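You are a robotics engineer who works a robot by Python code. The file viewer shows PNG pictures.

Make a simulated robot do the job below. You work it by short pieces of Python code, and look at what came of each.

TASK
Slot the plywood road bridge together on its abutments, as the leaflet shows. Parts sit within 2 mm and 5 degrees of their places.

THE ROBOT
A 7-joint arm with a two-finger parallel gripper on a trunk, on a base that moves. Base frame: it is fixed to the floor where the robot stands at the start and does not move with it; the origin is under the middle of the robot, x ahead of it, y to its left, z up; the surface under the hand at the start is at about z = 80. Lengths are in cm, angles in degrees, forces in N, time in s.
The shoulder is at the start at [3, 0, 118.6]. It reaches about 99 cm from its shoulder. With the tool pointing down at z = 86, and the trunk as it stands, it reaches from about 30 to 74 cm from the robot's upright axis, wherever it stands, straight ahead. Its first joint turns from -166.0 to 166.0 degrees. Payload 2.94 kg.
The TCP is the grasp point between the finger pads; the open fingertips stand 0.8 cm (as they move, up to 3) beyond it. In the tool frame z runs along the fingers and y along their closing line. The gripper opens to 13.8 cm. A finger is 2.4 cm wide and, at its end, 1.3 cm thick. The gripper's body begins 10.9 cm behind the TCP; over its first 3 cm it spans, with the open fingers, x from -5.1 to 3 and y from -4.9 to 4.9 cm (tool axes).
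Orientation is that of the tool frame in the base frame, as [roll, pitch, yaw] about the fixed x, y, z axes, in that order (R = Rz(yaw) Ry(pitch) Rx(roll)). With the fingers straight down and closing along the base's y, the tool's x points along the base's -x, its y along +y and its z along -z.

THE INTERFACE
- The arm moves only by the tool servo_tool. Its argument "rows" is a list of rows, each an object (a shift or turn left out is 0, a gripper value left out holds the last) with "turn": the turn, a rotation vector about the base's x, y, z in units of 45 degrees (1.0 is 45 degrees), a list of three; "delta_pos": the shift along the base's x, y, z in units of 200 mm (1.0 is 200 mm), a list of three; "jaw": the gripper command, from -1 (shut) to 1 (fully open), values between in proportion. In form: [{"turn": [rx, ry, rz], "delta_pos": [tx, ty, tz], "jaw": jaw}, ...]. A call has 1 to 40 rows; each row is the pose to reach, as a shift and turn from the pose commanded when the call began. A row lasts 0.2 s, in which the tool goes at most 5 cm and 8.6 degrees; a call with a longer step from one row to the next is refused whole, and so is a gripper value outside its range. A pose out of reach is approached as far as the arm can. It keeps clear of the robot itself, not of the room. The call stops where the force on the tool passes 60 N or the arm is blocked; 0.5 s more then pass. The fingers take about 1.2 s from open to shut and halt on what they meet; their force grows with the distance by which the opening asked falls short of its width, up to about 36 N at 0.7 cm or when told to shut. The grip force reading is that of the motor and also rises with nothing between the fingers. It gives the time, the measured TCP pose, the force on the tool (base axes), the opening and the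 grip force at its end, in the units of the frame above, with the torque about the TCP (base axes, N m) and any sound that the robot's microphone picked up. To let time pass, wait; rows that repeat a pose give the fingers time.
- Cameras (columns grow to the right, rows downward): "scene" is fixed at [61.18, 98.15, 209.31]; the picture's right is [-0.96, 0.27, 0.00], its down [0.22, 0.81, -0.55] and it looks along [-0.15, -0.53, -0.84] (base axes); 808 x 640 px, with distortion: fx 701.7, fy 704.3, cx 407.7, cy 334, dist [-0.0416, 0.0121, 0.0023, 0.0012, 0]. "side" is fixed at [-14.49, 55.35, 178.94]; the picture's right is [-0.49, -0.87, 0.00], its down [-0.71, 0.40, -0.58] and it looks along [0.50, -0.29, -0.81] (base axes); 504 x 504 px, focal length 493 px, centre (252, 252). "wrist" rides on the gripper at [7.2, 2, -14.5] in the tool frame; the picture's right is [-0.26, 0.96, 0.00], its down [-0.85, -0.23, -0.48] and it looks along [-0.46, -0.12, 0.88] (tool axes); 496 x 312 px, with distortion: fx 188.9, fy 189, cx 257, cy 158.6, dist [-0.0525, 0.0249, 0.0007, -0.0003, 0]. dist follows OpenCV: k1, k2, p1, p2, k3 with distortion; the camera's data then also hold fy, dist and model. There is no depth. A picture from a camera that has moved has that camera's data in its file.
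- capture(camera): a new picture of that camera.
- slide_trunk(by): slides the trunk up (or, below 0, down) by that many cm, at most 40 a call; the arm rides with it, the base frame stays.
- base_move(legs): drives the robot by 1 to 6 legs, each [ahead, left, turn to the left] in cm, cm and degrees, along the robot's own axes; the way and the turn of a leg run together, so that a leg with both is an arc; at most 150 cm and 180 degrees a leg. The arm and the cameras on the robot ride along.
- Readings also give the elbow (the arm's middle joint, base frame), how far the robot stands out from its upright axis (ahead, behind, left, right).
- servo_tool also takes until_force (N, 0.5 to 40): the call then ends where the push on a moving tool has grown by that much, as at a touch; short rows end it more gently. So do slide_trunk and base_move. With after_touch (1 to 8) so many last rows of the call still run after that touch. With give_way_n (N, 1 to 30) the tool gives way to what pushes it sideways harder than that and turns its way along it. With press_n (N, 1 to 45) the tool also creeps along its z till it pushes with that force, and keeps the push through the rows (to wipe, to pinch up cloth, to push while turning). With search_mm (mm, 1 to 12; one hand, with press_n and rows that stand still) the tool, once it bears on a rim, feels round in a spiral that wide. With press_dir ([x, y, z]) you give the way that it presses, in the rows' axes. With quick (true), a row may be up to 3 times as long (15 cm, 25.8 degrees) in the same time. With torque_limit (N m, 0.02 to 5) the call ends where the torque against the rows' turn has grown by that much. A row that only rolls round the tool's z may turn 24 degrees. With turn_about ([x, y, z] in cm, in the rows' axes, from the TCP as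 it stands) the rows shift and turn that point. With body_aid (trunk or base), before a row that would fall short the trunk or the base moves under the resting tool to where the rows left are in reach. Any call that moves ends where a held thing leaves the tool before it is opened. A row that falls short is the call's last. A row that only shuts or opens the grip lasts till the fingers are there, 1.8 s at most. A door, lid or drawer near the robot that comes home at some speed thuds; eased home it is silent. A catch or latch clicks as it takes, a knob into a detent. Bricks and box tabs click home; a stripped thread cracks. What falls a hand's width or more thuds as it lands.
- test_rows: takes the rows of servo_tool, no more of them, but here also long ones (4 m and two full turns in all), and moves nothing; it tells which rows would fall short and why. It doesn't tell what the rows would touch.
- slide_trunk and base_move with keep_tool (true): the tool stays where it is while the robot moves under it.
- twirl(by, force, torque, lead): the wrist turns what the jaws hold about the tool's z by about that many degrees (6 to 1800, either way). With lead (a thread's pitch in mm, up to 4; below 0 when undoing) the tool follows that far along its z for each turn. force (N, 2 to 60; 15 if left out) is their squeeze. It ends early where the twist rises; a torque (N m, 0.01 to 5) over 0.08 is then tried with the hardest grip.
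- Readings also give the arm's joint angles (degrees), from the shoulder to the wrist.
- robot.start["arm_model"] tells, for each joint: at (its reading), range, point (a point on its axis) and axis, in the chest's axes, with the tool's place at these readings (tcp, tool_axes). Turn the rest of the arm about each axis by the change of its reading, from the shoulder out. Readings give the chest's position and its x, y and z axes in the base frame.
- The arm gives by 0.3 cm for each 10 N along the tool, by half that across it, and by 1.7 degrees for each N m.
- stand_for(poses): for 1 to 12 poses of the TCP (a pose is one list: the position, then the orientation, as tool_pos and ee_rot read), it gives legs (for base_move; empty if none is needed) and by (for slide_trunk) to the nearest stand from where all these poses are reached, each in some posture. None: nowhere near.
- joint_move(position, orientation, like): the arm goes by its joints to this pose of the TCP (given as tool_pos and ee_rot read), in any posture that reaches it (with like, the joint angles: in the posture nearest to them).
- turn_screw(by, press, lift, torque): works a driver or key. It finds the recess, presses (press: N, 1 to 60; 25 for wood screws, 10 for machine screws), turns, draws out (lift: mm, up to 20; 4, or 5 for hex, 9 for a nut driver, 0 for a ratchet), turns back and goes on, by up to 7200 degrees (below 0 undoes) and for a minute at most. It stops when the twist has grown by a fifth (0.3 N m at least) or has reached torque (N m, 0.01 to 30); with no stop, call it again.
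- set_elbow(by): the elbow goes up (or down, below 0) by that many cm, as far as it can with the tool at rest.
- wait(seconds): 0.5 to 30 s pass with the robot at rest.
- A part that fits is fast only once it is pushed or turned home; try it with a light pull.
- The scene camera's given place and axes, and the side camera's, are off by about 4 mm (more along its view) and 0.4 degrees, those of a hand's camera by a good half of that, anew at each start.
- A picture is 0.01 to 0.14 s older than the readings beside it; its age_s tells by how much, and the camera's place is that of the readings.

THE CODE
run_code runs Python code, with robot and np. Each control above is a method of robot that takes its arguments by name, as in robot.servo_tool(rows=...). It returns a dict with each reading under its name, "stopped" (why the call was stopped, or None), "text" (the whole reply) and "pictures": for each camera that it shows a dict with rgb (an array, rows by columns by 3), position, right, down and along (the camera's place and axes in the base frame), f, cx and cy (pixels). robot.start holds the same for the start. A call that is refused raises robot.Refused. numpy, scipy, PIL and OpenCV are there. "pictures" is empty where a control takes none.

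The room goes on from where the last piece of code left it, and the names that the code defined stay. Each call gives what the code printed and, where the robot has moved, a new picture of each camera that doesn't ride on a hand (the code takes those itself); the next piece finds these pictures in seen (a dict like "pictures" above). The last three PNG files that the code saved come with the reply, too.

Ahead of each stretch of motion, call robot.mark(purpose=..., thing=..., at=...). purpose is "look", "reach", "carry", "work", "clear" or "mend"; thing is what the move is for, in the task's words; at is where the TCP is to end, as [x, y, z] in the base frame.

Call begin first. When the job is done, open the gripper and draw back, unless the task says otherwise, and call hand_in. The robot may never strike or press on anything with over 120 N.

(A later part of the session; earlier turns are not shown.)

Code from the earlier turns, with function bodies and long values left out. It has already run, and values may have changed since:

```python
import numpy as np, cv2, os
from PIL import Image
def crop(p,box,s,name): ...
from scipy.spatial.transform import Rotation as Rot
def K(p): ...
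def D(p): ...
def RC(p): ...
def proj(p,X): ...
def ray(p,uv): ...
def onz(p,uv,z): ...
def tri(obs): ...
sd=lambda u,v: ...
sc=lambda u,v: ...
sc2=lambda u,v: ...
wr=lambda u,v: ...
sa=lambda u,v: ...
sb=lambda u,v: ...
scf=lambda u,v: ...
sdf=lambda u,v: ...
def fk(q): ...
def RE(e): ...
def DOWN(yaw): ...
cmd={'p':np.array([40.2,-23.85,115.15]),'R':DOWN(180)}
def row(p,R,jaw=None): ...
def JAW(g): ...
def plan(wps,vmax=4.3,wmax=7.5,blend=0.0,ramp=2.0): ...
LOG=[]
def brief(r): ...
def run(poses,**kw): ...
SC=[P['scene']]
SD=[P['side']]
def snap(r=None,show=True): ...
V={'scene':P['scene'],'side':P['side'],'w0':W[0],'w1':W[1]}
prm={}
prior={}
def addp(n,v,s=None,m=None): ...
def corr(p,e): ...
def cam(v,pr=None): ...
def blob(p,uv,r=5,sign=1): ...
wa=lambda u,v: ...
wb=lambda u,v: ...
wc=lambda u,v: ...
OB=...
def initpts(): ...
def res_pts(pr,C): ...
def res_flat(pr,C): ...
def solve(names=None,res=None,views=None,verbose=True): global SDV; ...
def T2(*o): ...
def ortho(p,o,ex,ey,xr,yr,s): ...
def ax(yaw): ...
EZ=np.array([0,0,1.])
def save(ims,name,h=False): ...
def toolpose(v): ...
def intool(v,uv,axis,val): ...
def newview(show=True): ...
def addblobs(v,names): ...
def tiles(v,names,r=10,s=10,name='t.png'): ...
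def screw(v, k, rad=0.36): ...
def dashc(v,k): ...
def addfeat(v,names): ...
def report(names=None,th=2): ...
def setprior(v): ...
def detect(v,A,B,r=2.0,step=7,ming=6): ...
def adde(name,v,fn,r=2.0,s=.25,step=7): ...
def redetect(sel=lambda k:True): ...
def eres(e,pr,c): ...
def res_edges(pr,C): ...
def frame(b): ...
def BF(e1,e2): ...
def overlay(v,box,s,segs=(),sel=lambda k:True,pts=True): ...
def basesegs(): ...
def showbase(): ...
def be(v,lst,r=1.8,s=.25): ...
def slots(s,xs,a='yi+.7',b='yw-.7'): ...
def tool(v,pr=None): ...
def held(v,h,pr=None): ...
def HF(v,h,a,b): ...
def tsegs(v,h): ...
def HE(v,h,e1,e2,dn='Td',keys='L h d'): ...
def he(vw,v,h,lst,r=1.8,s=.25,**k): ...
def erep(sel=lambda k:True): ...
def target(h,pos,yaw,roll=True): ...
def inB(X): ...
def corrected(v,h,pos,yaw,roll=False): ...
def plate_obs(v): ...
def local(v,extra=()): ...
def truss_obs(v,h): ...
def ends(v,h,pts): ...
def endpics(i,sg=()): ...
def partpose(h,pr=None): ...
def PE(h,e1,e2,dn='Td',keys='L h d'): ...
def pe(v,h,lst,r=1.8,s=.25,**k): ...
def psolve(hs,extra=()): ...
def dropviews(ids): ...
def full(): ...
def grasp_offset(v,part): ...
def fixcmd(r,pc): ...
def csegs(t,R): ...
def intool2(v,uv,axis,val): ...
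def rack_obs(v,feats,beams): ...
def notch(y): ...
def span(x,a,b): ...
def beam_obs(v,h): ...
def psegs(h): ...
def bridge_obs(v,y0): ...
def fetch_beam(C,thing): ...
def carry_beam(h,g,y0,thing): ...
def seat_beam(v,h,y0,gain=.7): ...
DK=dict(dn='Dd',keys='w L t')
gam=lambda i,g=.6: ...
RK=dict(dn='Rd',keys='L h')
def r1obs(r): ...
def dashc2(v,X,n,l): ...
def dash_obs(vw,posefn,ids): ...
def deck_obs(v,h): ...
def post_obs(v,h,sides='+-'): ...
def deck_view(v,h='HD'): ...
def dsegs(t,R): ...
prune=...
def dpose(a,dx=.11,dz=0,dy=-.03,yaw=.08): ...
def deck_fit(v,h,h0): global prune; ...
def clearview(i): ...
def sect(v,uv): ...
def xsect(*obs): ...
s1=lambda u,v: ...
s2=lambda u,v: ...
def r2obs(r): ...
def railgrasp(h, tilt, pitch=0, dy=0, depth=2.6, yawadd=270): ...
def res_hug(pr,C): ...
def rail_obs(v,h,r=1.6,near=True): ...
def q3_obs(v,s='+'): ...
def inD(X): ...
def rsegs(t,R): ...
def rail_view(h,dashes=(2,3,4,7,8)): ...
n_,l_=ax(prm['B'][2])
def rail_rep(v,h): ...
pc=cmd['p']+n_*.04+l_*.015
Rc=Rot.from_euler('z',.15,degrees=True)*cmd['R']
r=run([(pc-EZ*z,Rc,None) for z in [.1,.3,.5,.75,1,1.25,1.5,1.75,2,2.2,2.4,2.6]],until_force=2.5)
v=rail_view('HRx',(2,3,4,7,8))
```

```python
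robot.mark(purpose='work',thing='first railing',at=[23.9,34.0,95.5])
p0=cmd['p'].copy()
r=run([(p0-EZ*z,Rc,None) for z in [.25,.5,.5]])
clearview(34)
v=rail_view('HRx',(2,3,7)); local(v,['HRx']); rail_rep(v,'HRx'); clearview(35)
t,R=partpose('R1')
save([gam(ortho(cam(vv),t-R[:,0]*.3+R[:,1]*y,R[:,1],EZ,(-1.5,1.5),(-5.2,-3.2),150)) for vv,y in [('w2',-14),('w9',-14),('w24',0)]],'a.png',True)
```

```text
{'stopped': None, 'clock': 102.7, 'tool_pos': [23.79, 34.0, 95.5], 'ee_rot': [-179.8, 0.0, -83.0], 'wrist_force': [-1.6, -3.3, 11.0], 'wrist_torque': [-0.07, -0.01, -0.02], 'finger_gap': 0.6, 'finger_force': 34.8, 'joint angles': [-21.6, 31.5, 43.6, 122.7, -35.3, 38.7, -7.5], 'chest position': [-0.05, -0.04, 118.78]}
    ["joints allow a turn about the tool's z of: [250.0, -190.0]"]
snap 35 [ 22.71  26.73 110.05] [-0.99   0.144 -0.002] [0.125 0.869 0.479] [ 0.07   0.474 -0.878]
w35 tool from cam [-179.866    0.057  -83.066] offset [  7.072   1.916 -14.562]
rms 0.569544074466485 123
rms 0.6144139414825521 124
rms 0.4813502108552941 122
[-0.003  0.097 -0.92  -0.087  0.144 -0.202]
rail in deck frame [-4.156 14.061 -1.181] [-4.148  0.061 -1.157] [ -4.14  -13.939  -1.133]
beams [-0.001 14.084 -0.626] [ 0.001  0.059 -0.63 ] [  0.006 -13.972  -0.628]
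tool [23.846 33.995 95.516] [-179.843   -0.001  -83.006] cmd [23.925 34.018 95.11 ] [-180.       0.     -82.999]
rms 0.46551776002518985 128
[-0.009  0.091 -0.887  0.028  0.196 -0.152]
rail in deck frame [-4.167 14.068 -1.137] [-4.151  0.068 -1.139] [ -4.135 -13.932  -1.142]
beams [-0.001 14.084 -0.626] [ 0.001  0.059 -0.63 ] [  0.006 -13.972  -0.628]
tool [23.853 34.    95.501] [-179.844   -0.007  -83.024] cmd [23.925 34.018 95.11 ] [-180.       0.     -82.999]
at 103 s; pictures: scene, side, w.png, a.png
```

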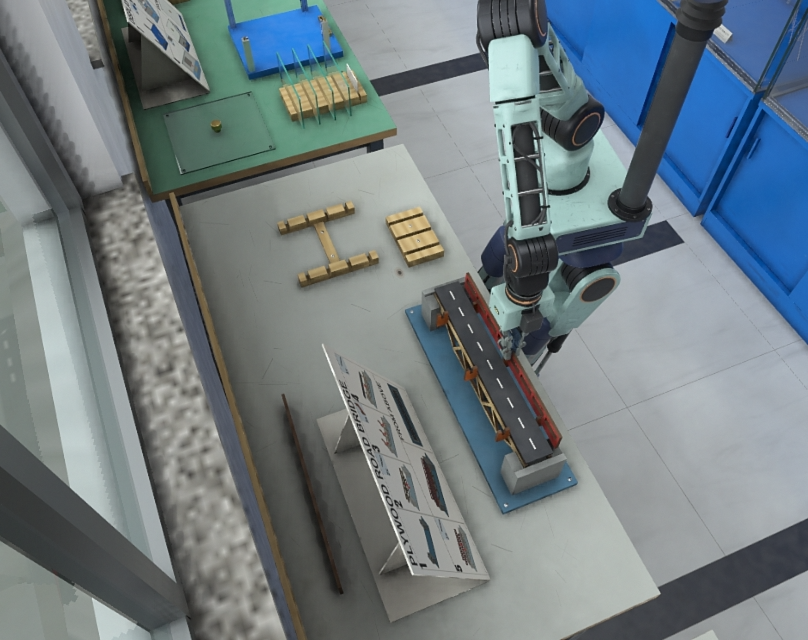

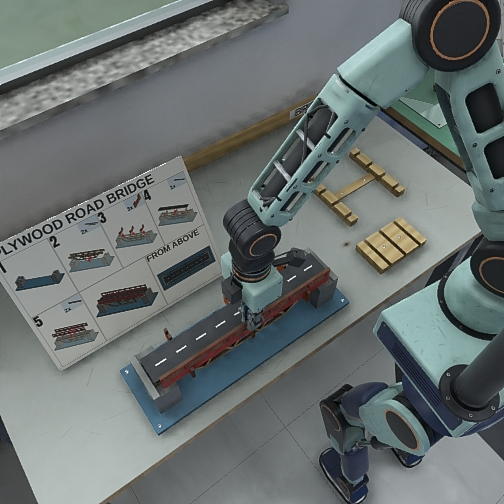

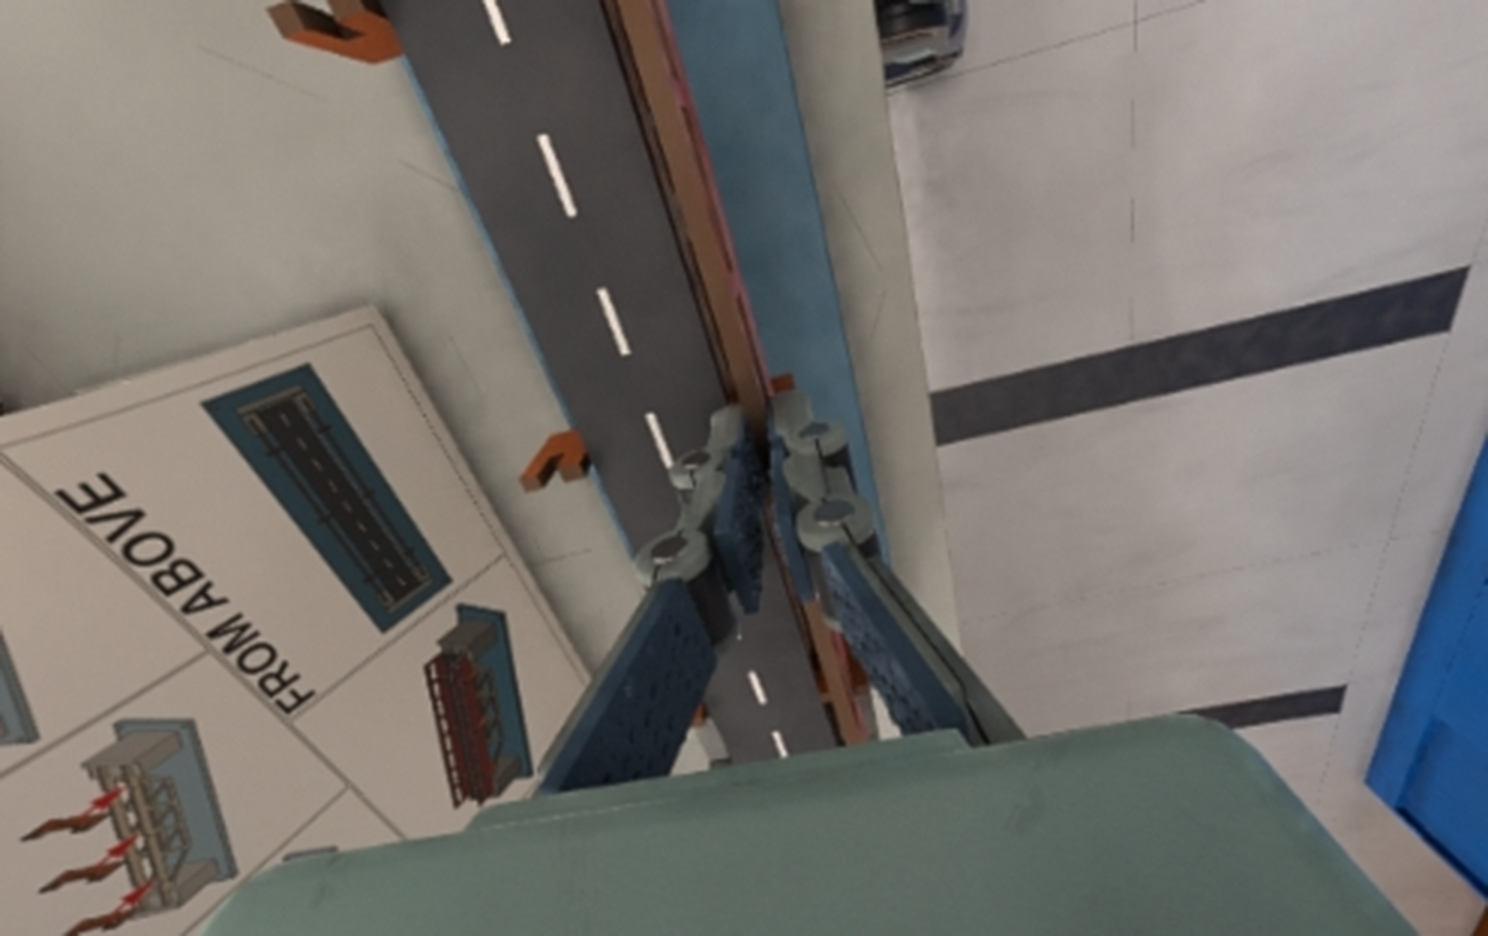

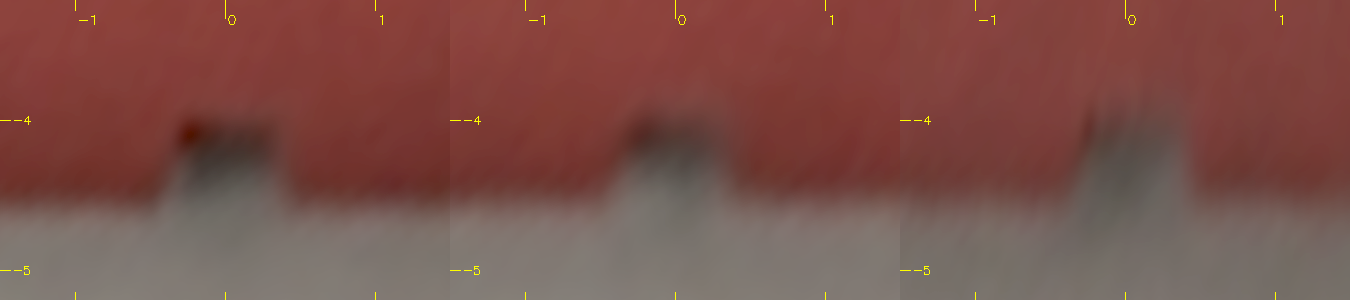

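```python
robot.mark(purpose='clear',thing='first railing',at=[23.9,34.0,101])
r=run([(p0-EZ*.03,Rc,None),(p0-EZ*.03,Rc,JAW(2.4))])
v=newview(); setprior(v)
def assembly_fit(i,names=('PD2',)):
    V[f'scene{i}']=SC[i];V[f'side{i}']=SD[i]
for it in range(2):
    dash_obs(v,lambda pr:partpose('PD',pr),(2,3,7))
    pe(v,'PD',[('w,-11,0','w,-2,0')],1.5,**DK); post_obs(v,'Q2','+'); q3_obs(v)
    be(v,[('-pw,-11,pz','-pw,0,pz')],1.5); local(v)
erep(lambda k:k[1]==v); print(prm[v]-prior[v][0])
for a,b in [(29,34),(29,35),(29,36)]:
    out=[]
    for box in [(432,310,452,335),(461,365,481,388),(492,423,513,447)]:
        A,B=[SC[i]['rgb'][box[1]:box[3],box[0]:box[2]].astype('f4') for i in (a,b)]; out.append(np.abs(A-B).mean().round(2))
    print(a,b,out)
save([np.concatenate([np.array(Image.fromarray(SC[i]['rgb']).crop(box).resize((360,360),Image.BICUBIC)) for i in (29,34,35,36)],1) for box in [(428,305,458,335),(457,360,487,390),(488,420,518,450)]],'a.png')
```

```text
{'stopped': None, 'clock': 103.4, 'tool_pos': [23.87, 34.01, 95.41], 'ee_rot': [-179.8, 0.1, -83.0], 'wrist_force': [-0.5, 0.4, 0.0], 'wrist_torque': [0.03, 0.01, 0.0], 'finger_gap': 2.37, 'finger_force': 0.0, 'joint angles': [-21.6, 31.5, 43.6, 122.6, -35.2, 38.7, -7.6], 'chest position': [0.04, 0.04, 118.74]}
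    ["joints allow a turn about the tool's z of: [250.0, -190.0]"]
snap 36 [ 22.9   26.66 110.1 ] [-0.99   0.144 -0.002] [0.126 0.869 0.479] [ 0.071  0.474 -0.878]
w36 tool from cam [-179.838    0.089  -83.119] offset [  7.158   1.802 -14.706]
rms 0.6035453006500976 44
rms 0.8487648048848536 49
('PD:w,-11,0|w,-2,0', 'w36') 15 0.3 0.05
('Q2:.3,+L,-2|.3,+L,1.2', 'w36') 2 -0.36 0.01
('Q2:.2,+L,h|-.2,+L,h', 'w36') 1 -0.64 0.0
('Q2:-.3,+(L-.1),h|-.3,+(c+.1),h', 'w36') 1 0.18 0.0
('Q2:.3,+(L-.2),-2.4|.3,+(L-1),-2.4', 'w36') 1 0.09 0.0
('Q3:-.3,+L,-1.5|-.3,+L,1.2', 'w36') 3 -0.14 0.02
('Q3:.2,+L,h|-.2,+L,h', 'w36') 1 -0.59 0.0
('Q3:.3,+(L-.1),h|.3,+(c+.1),h', 'w36') 0 nan nan
('Q3:-.3,+(L-.2),-2.4|-.3,+(L-1),-2.4', 'w36') 1 0.37 0.0
('B:-pw,-11,pz|-pw,0,pz', 'w36') 12 -0.1 0.06
[ 0.007  0.054  0.053  0.052 -0.077  0.068]
29 34 [np.float32(2.57), np.float32(2.73), np.float32(3.29)]
29 35 [np.float32(3.5), np.float32(5.5), np.float32(5.41)]
29 36 [np.float32(3.12), np.float32(3.93), np.float32(3.43)]
at 103 s; pictures: scene, side, w.png, a.png
```

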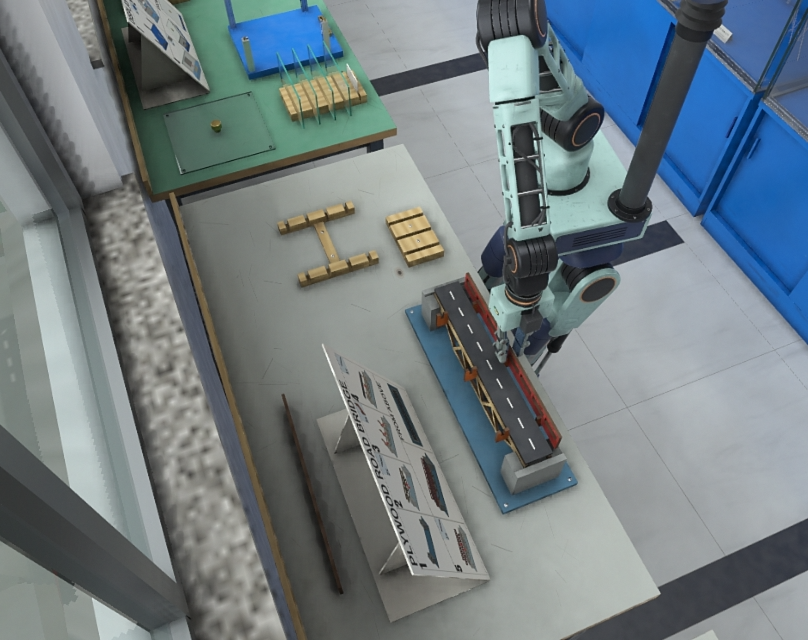

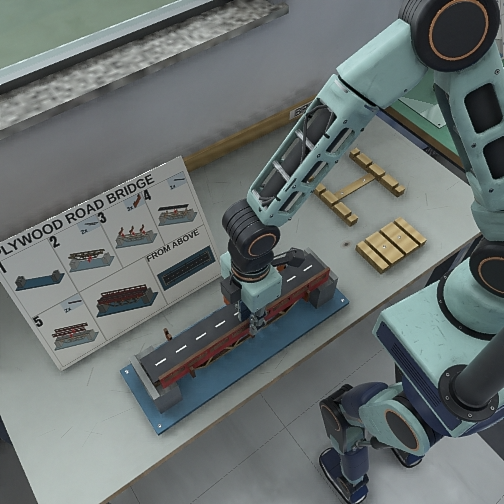

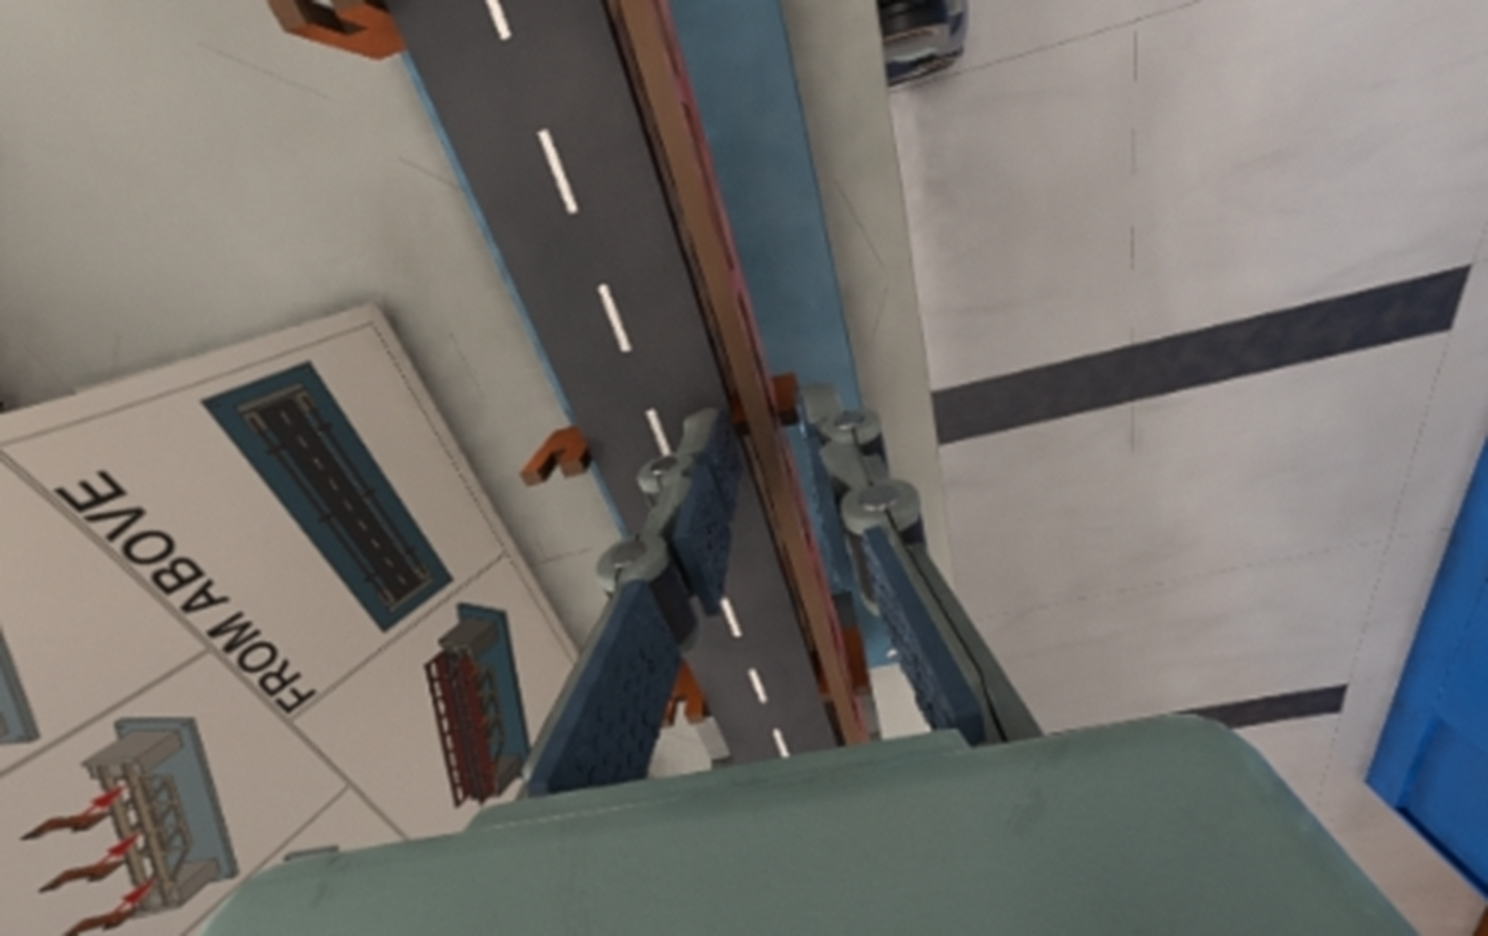

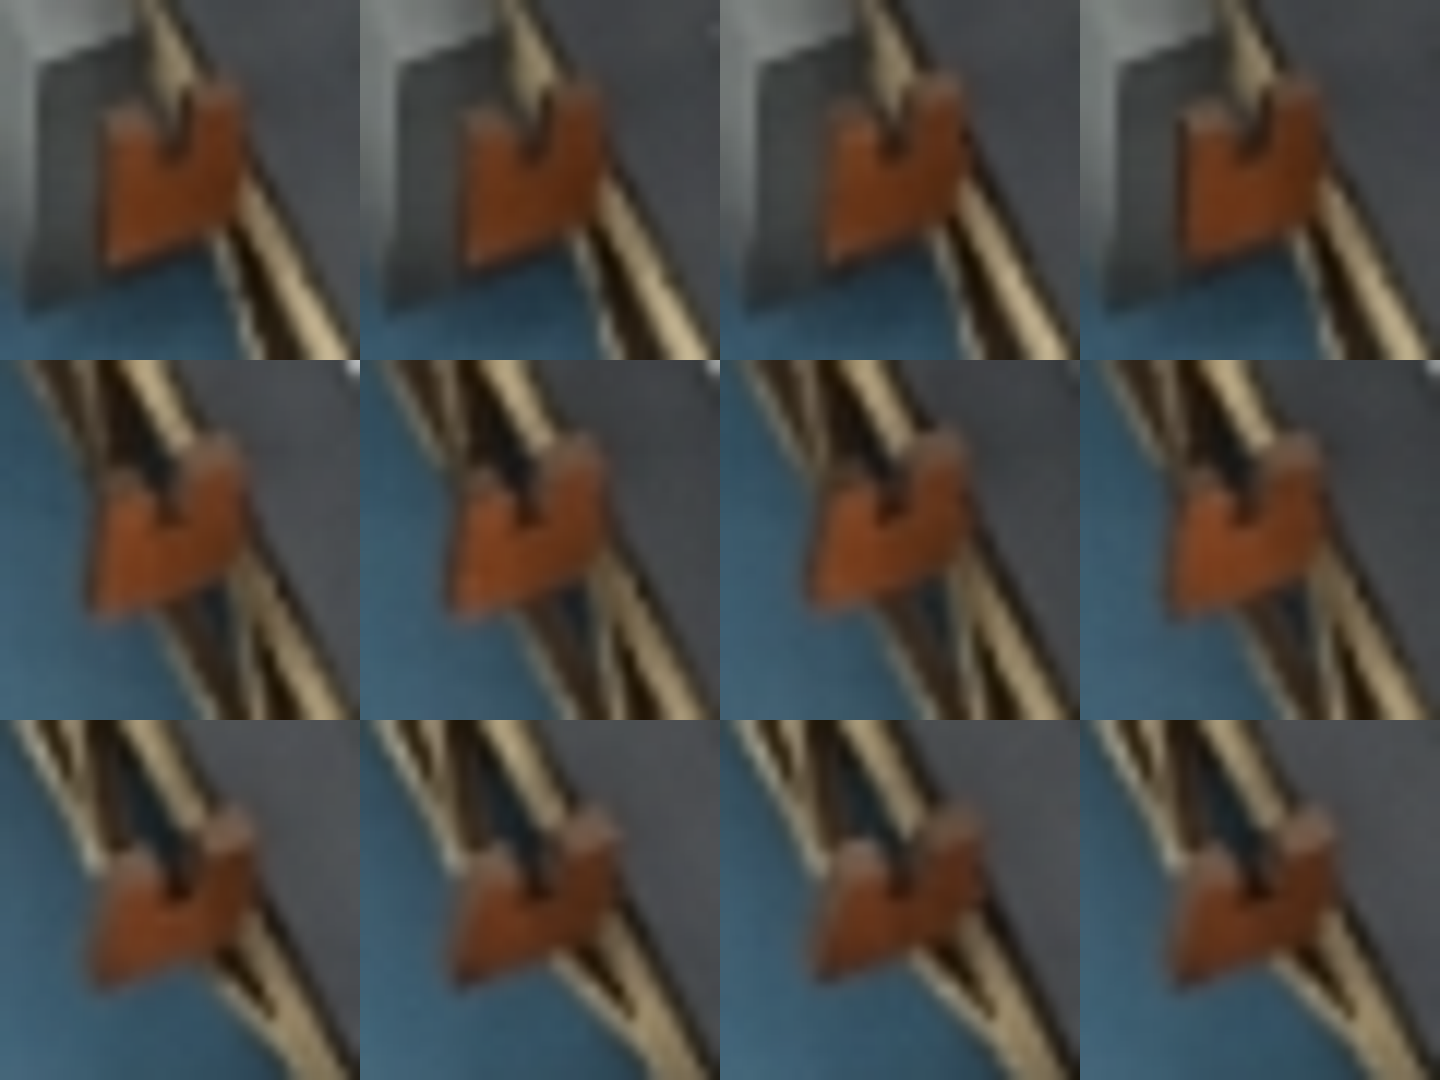

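```python
clearview(36)
e1=lambda u,v:('scene',np.array([460+u/4.5,110+v/4.5])); e2=lambda u,v:('side',np.array([300+u/5,260+v/5]))
print('hip ring',*T2(e1(622,810),e2(510,850)))
print('torso corner',*T2(e1(420,565),e2(408,268)),'low',*T2(e1(400,668),e2(362,365)))
print('thigh plate front',*T2(e1(402,1003),e2(298,745),('w4',np.array([1140,180])/3)))
print('pad top inner',*T2(e1(340,858),('w4',np.array([1158,37])/3)))
print('knee ring',*T2(('w14',np.array([193,183])/3),('w18',np.array([309,133])/3),('w21',np.array([438,95])/3)))
print('table edge x at y=0,20,45:',[round(float(frame(prm['B'])(-11.79,y,80)[0]),1) for y in (-33.4,-13.3,11.9)])
for z in (70,74,77,80): print(z,onz(cam('w14'),np.array([270,141])/3,z),onz(cam('w18'),np.array([110,130])/3,z),onz(cam('w21'),np.array([285,83])/3,z))
pg,Rg=railgrasp('R2',0,depth=2.0); print(pg)
for sx,sy in [(3,20),(3,23),(3,25),(4,22),(5,20)]:
    print(sx,sy,[round(float(np.linalg.norm(np.array(p)+EZ*27.2-[sx,sy,118.7])),1) for p in [pg,pg+EZ*15,pg+EZ*29-[2,0,0],frame(prm['B'])(4.15,0,95.5)]])
print(LOG[-1]['elbow'],LOG[-1]['stands out'],LOG[-1]['robot x, y, heading'])
```

```text
hip ring [-5.246 16.746 80.852] [-0.1 -0.2 -0.1  0.2]
torso corner [  9.667  16.309 103.574] [-0.3 -0.5 -0.4  0.5] low [ 9.521 16.632 96.722] [-0.1 -0.2 -0.2  0.3]
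thigh plate front [ 4.287 17.044 67.774] [ 0.7 -1.2 -0.5  0.4 -1.5  0.3]
pad top inner [ 5.096  8.612 69.507] [-0.1  0.   0.1 -0.1]
knee ring [10.549 -8.195 46.388] [-0.3 -0.5  0.2  0.5  0.1  0. ]
table edge x at y=0,20,45: [20.0, 17.7, 14.8]
70 [12.209 19.478 70.   ] [12.574 -3.237 70.   ] [12.876 -5.578 70.   ]
74 [12.862 22.526 74.   ] [13.347  0.709 74.   ] [13.772 -2.804 74.   ]
77 [13.352 24.812 77.   ] [13.927  3.669 77.   ] [14.443 -0.724 77.   ]
80 [13.843 27.097 80.   ] [14.506  6.629 80.   ] [15.115  1.357 80.   ]
[66.801 46.219 85.496]
3 20 [69.2, 69.6, 71.0, 32.9]
3 23 [68.2, 68.5, 69.9, 31.7]
3 25 [67.5, 67.8, 69.3, 31.0]
4 22 [67.6, 67.9, 69.4, 31.2]
5 20 [67.4, 67.7, 69.2, 31.2]
[21.43, 9.96, 148.21] [29.5, 28.3, 39.3, 28.3] [-0.04, 0.39, -0.1]
at 103 s; pictures: none, as the robot has not moved
```

```python
pg,Rg=railgrasp('R2',0,depth=2.0)
robot.mark(purpose='reach',thing='second railing',at=list(map(float,pg)))
ps_=plan([(cmd['p']+EZ*5,cmd['R']),([44,40.5,114],Rg)],vmax=4.3,blend=0.7,ramp=3)
t=robot.test_rows(rows=[row(*p) for p in ps_]); assert 'every row' in t['text'],t['text']
r=run(ps_)
r=robot.base_move(legs=[[0,24,0]],keep_tool=True); LOG.append(r); print(r['text'])
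v=newview(); setprior(v)
```

```text
{'stopped': None, 'clock': 105.9, 'tool_pos': [44.04, 40.52, 113.82], 'ee_rot': [179.8, 0.1, -85.3], 'wrist_force': [0.1, 0.4, 0.9], 'wrist_torque': [0.01, 0.03, 0.0], 'finger_gap': 2.37, 'finger_force': 0.1, 'joint angles': [-18.9, 40.6, 45.1, 70.8, -27.8, 79.5, -32.9], 'chest position': [0.04, 0.03, 118.76]}
    ["joints allow a turn about the tool's z of: [220.0, -150.0]"]
clock: 111.2
tool_pos: [43.98, 40.91, 113.76]
ee_rot: [-179.9, 0.0, -85.4]
wrist_force: [-0.1, -0.5, 0.4]
wrist_torque: [-0.05, 0.0, 0.0]
finger_gap: 2.37
finger_force: 0.0
joint angles: [20.8, 18.7, 51.9, 103.0, -16.0, 66.1, -58.5]
elbow: [16.41, 22.19, 151.83]
trunk travel left (down, up): [-40.8, 4.5]
robot x, y, heading: [-0.05, 24.59, 0.3]
stands out: [49.0, 28.3, 28.3, 28.3]
chest position: [0.07, 24.17, 118.82]
chest axes: [[1.0, 0.0016, 0.0], [-0.0016, 1.0, -0.0003], [0.0, 0.0003, 1.0]]
snap 37 [ 42.63  33.62 128.41] [-0.983  0.182  0.   ] [0.16  0.865 0.476] [ 0.086  0.468 -0.879]
w37 tool from cam [179.961  -0.108 -85.297] offset [  7.182   1.953 -14.635]
at 111 s; pictures: scene, side, w.png
```

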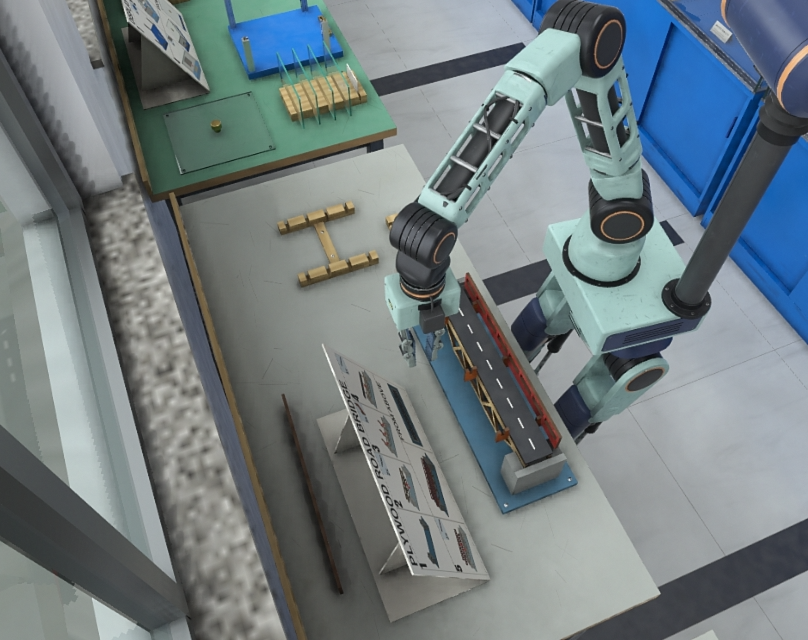

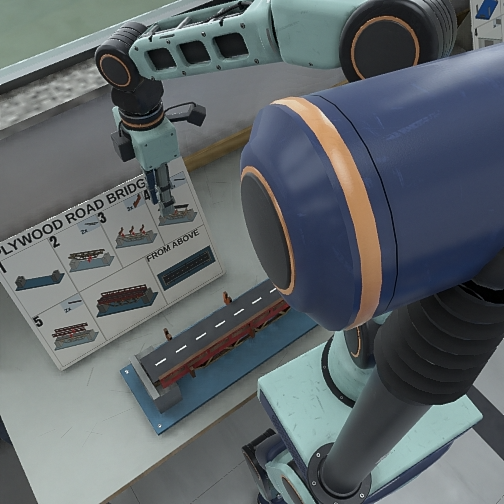

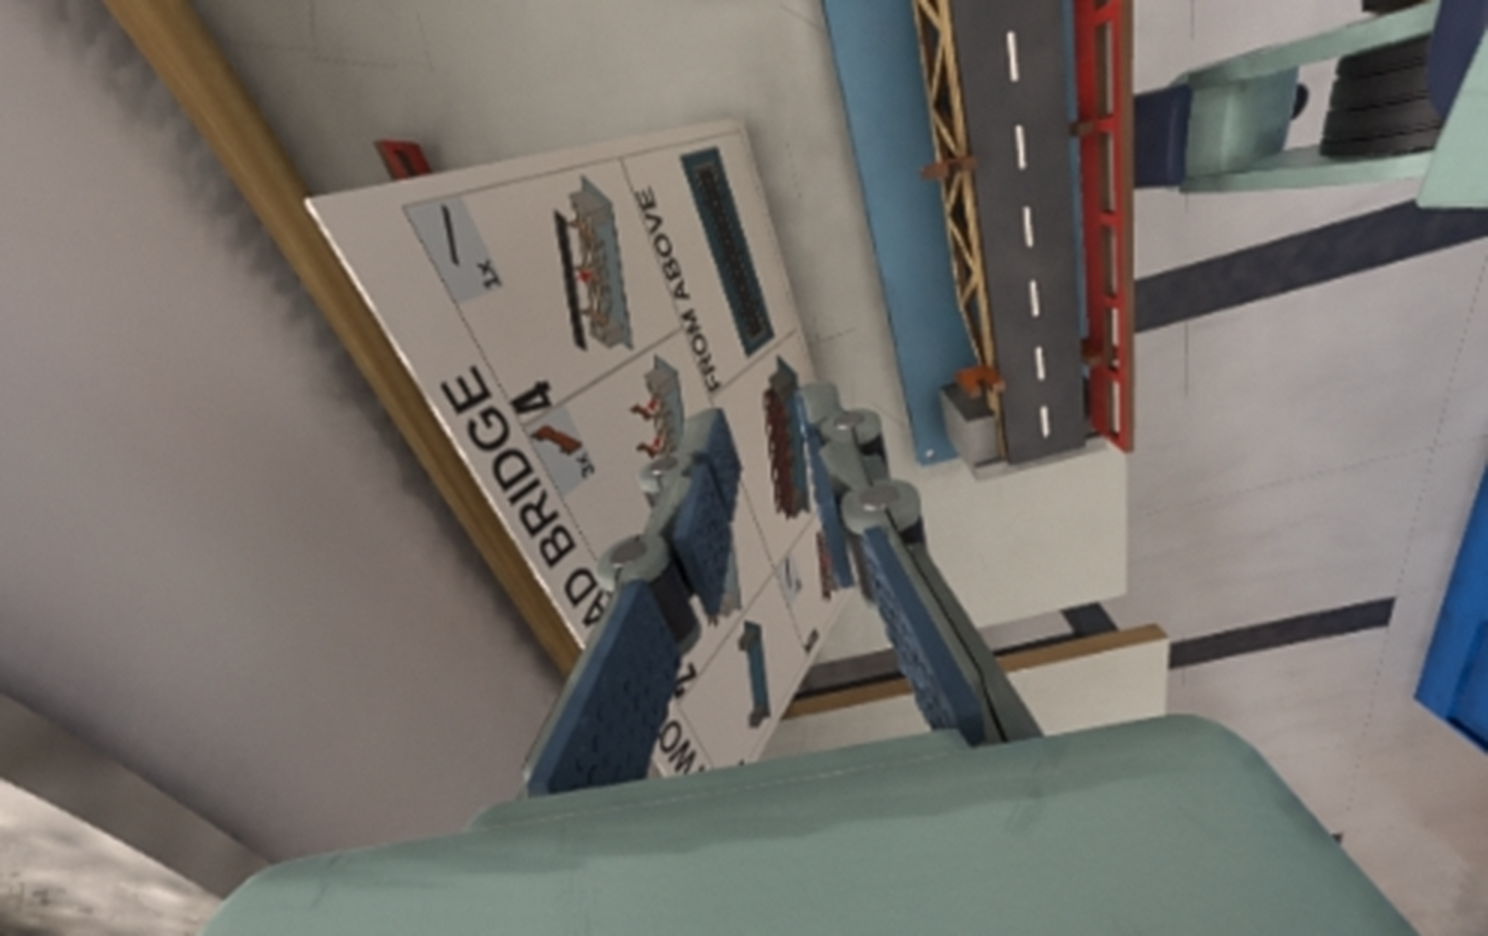

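```python
v='w37'; prior[v]=(prior[v][0],np.array([.4]*3+[.25]*3))
for it in range(2):
    dash_obs(v,lambda pr:partpose('PD',pr),(3,4,5,6,7,8)); local(v) if it else solve([v],[res_pts],[v])
    be(v,[('pw,-6,pz','pw,24,pz')],1.5)
OB.append(('leaf top -y',v,np.array([305,199])/3,.6)); local(v)
print('true - read',tool(v)[0]-np.array(V[v]['tool_pos']),Rot.from_matrix(tool(v)[1]).as_euler('xyz',degrees=True))
assert np.abs(tool(v)[0]-np.array(V[v]['tool_pos'])).max()<.8
clearview(37)
cmd['p']=np.array([43.96,40.89,113.9])
ps_=plan([([65,45.8,113.8],Rg),(pg+EZ*20,Rg),(pg+EZ*7,Rg)],vmax=4.0,blend=0.8,ramp=3)
t=robot.test_rows(rows=[row(*p) for p in ps_]); assert 'every row' in t['text'],t['text']
r=run(ps_); print(r['elbow'],inB(r['elbow']))
v=newview(); setprior(v)
```

```text
rms 0.3832569434169129 18
rms 0.796298938127363 36
rms 0.7871413026570678 38
true - read [0.051 0.067 0.031] [179.77   -0.089 -85.172]
{'stopped': None, 'clock': 114.4, 'tool_pos': [66.71, 46.32, 92.37], 'ee_rot': [180.0, 0.0, -85.4], 'wrist_force': [-0.4, -0.1, 0.0], 'wrist_torque': [0.01, 0.01, 0.03], 'finger_gap': 2.37, 'finger_force': 0.1, 'joint angles': [-4.8, 69.4, 36.5, 49.1, -36.3, 70.4, -61.2], 'chest position': [0.03, 24.2, 118.76]}
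    ["joints allow a turn about the tool's z of: [250.0, -120.0]"]
[37.31, 29.22, 128.7] [  8.732  -6.359 128.7  ]
snap 38 [ 65.29  39.09 107.08] [-0.983  0.183 -0.   ] [0.161 0.865 0.475] [ 0.087  0.467 -0.88 ]
w38 tool from cam [179.961  -0.165 -85.364] offset [  7.134   2.01  -14.688]
at 114 s; pictures: scene, side, w.png
```

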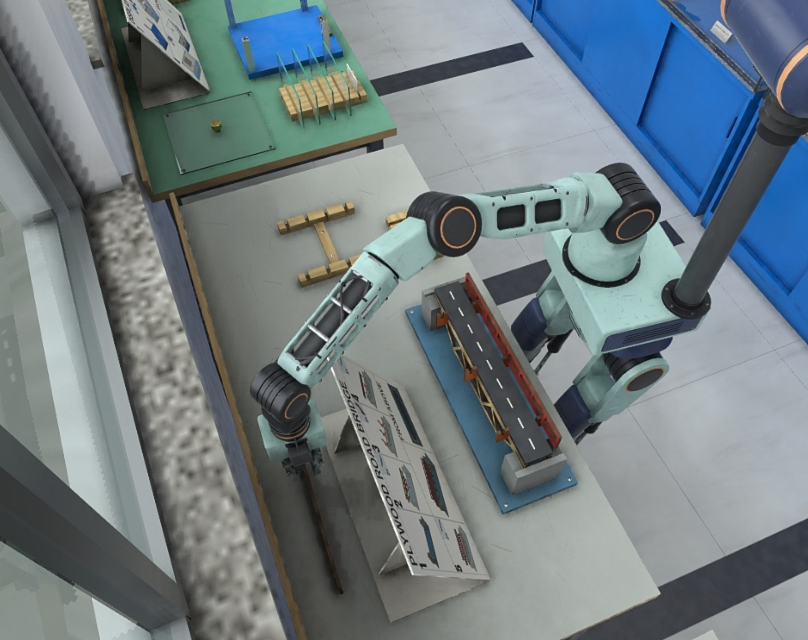

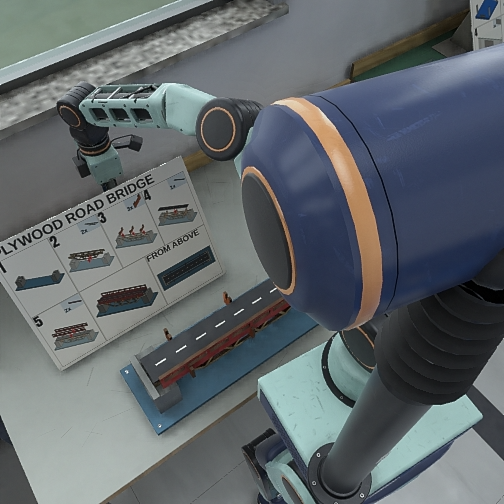

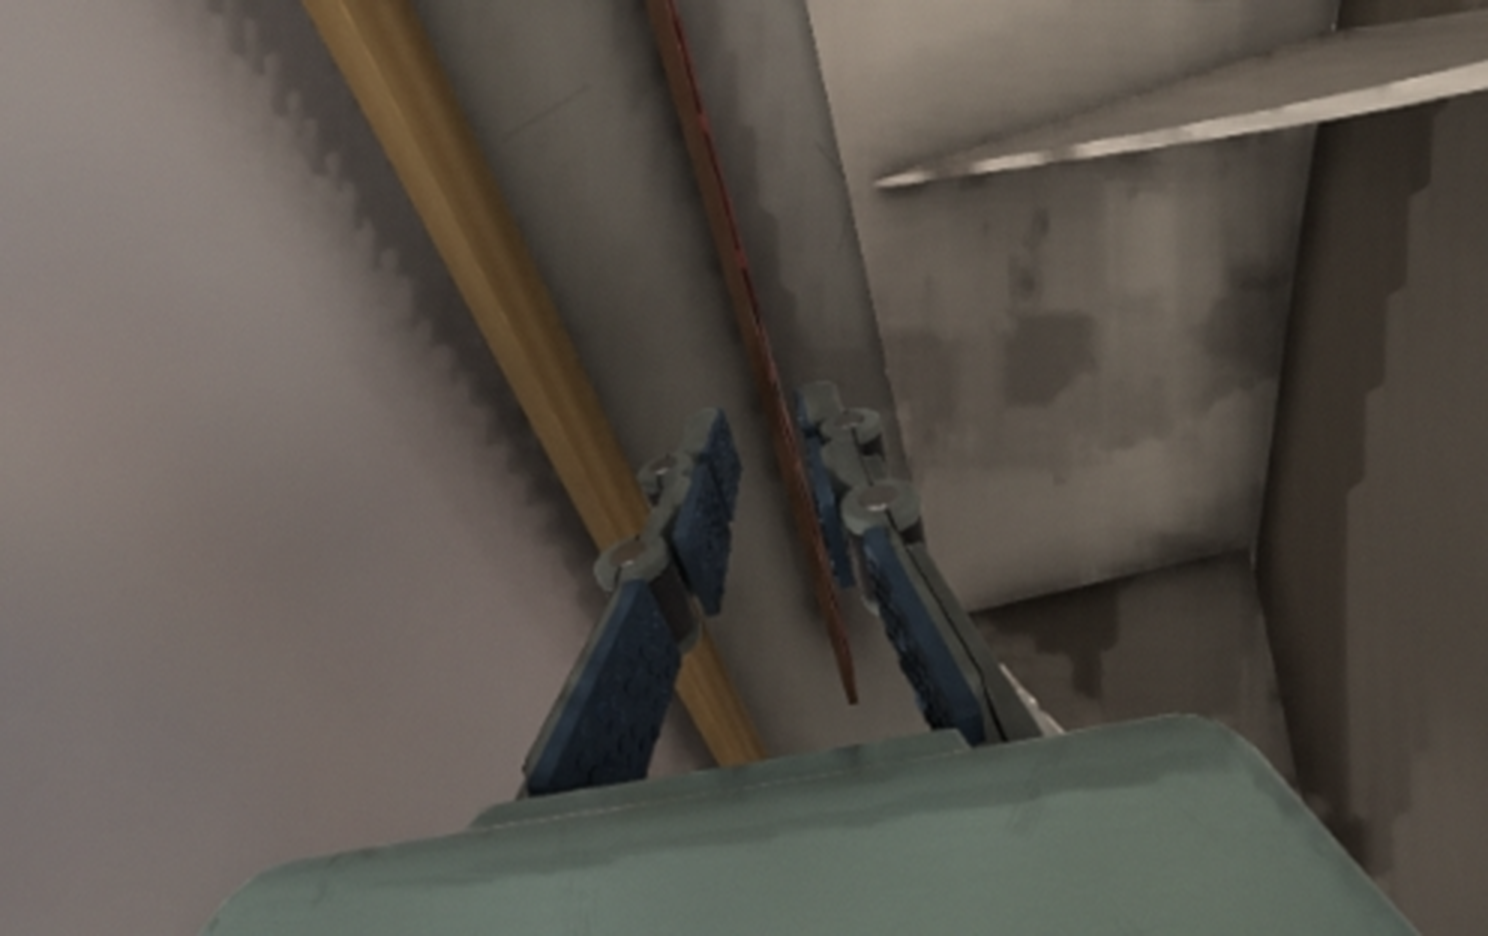

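```python
v='w38'; prior[v]=(prior[v][0],np.array([.12]*3+[.1]*3))
for it in range(2):
    pe(v,'R2',[('.3,-12,0','.3,19,0'),('-.3,-13,-h','-.3,-1,-h'),('.15,L,0','-.15,L,0')],2,**RK); local(v)
g=grasp_offset(v,'R2'); print(g,tool(v)[0],cmd['p']); erep(lambda k:k[1]==v)
assert abs(g[0])<.4 and abs(g[1])<.5
nr,lr=ax(prm['R2'][5]); pg2=cmd['p']+nr*g[0]+lr*g[1]*.8; pg2[2]=85.6; Rg2=Rot.from_euler('z',g[5]*.7,degrees=True)*Rg
clearview(38)
ps_=plan([(pg2+EZ*4,Rg2),(pg2+EZ*.3,Rg2)],vmax=1.5,blend=.5,ramp=1.5)+[(pg2,Rg2,None)]
r=run(ps_); assert not r['stopped'] and np.abs(r['wrist_force']).max()<3
r=run([(cmd['p'],cmd['R'],-1.0)]); print(r['elbow'])
v=newview(); setprior(v)
```

```text
rms 0.7531937275793595 43
rms 0.908545506317296 43
[ 0.234  0.04  -7.759  0.178 -0.175 -0.021] [66.592 46.186 92.356] [66.801 46.219 92.496]
('R2:.3,-12,0|.3,19,0', 'w38') 21 0.39 0.24
('R2:-.3,-13,-h|-.3,-1,-h', 'w38') 15 -0.56 0.5
('R2:.15,L,0|-.15,L,0', 'w38') 1 -0.15 0.0
{'stopped': None, 'clock': 116.1, 'tool_pos': [67.02, 46.24, 85.55], 'ee_rot': [180.0, 0.0, -85.4], 'wrist_force': [0.2, 0.1, -0.6], 'wrist_torque': [-0.04, 0.02, 0.01], 'finger_gap': 2.37, 'finger_force': 0.0, 'joint angles': [-6.2, 76.1, 34.5, 46.1, -37.1, 65.9, -61.8], 'chest position': [0.03, 24.21, 118.76]}
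    ["joints allow a turn about the tool's z of: [250.0, -110.0]"]
{'stopped': None, 'clock': 116.9, 'tool_pos': [67.02, 46.23, 85.54], 'ee_rot': [180.0, 0.0, -85.4], 'wrist_force': [-0.8, -0.4, -0.2], 'wrist_torque': [0.03, 0.01, 0.01], 'finger_gap': 0.61, 'finger_force': 35.2, 'joint angles': [-6.2, 76.1, 34.5, 46.1, -37.1, 65.9, -61.8], 'chest position': [0.03, 24.2, 118.76]}
    ['mean force: [-0.08, 0.17, -0.38]', "joints allow a turn about the tool's z of: [250.0, -110.0]"]
[38.01, 30.01, 124.54]
snap 39 [ 65.63  38.94 100.23] [-0.983  0.182  0.001] [0.16  0.865 0.476] [ 0.086  0.468 -0.879]
w39 tool from cam [179.92   -0.075 -85.29 ] offset [  7.17    2.004 -14.678]
at 117 s; pictures: scene, side, w.png
```

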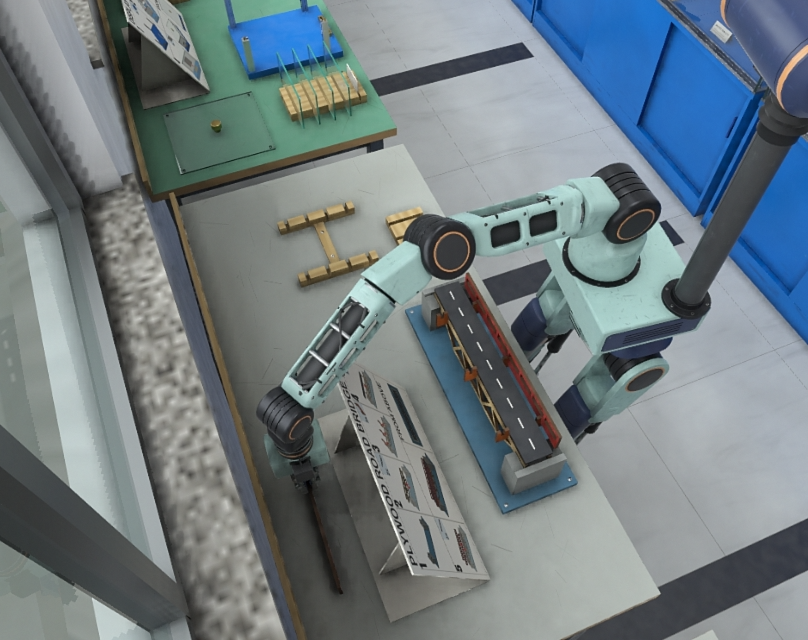

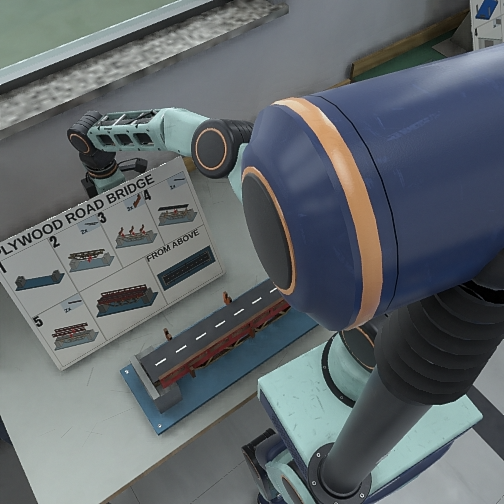

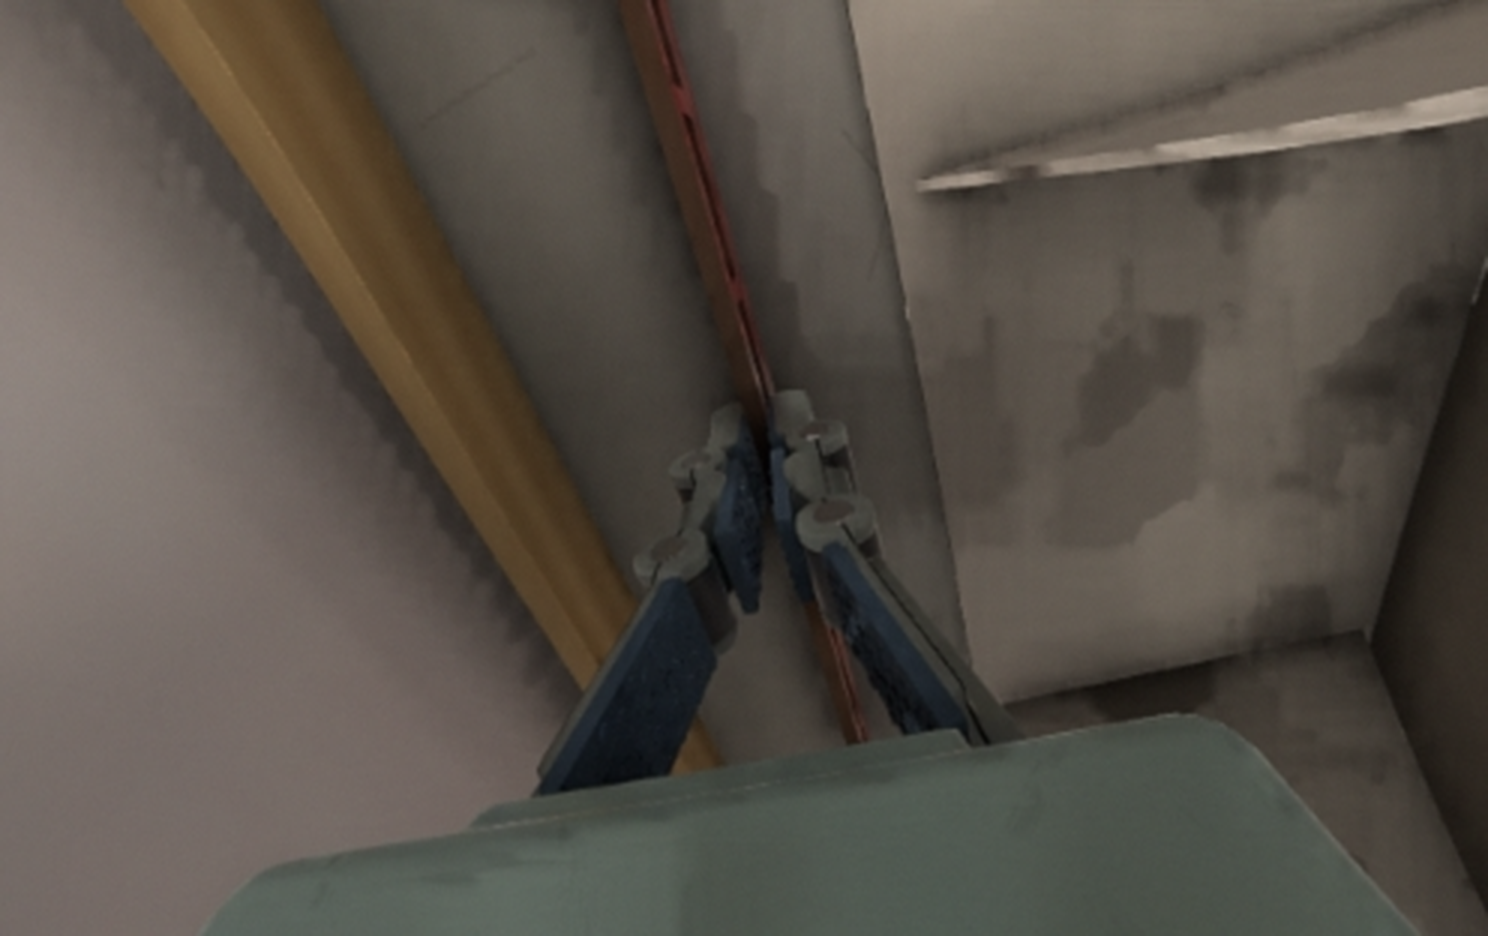

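```python
old=prm['PD'].copy()
for i in (29,32,33): clearview(i)
V['scene39']=SC[39];V['side39']=SD[39]
prior['PD']=(old.copy(),np.array([.1,.1,.05,.1,.1,.2]))
for it in range(2):
    dash_obs('scene39',lambda pr:partpose('PD',pr),range(9)); dash_obs('side39',lambda pr:partpose('PD',pr),range(3,9))
    solve(['PD'],[res_pts],['scene39','side39'])
print('deck',inB(old[:3]),'->',inB(prm['PD'][:3]),prm['PD'][3:])
addp('HR2',[0,.11,-1.0,0.05,0,-.06],[.02,.06,.08,.2,.3,.1])
tD,RDk=partpose('PD')
pt,Rt=target('HR2',tD+RDk@[4.1,.05,3.37],prm['PD'][5]); print(pt)
robot.mark(purpose='carry',thing='second railing',at=list(map(float,pt)))
ph=pt+np.array([.03,0,0]); p0=cmd['p'].copy()
ps_=plan([(p0+EZ*22,cmd['R']),([64,45.3,116.5],cmd['R']),([52,41.5,116.5],Rt),(ph+EZ*7+n_*1.5,Rt),(ph+EZ*4.5,Rt),(ph+EZ*3.7,Rt)],vmax=4.0,blend=0.9,ramp=3.5)
ps_+=[(ph+EZ*3.3,Rt,None),(ph+EZ*3.05,Rt,None)]
t=robot.test_rows(rows=[row(*p) for p in ps_]); assert 'every row' in t['text'],t['text']
print('least room over the leaflet',min(np.hypot(inB(p[0])[0]-30.3,p[0][2]-5.6-106.6) for p in ps_),len(ps_))
r=run(ps_); v=newview(); setprior(v)
crop(SD[-1],(115,255,325,400),7,'a.png');crop(SC[-1],(420,270,570,480),6,'b.png')
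```

```text
rms 0.5055108896178739 36
rms 0.5053148842311636 36
deck [ 0.057 -0.024 91.152] -> [ 0.052 -0.024 91.153] [0.039 0.012 6.706]
[32.038 34.929 95.522]
least room over the leaflet 4.330145914200841 23
{'stopped': None, 'clock': 122.0, 'tool_pos': [32.14, 34.93, 98.49], 'ee_rot': [179.7, 0.0, -83.3], 'wrist_force': [-1.1, 0.1, -0.4], 'wrist_torque': [0.0, 0.01, 0.04], 'finger_gap': 0.61, 'finger_force': 35.1, 'joint angles': [26.0, 15.1, 49.5, 137.9, -20.5, 34.2, -56.8], 'chest position': [0.02, 24.19, 118.77]}
    ["joints allow a turn about the tool's z of: [250.0, -160.0]"]
snap 40 [ 31.05  27.63 113.  ] [-0.989  0.148  0.005] [0.132 0.869 0.476] [ 0.066  0.472 -0.879]
w40 tool from cam [179.71   -0.002 -83.314] offset [  7.124   2.006 -14.5  ]
at 122 s; pictures: scene, side, w.png, a.png, b.png
```

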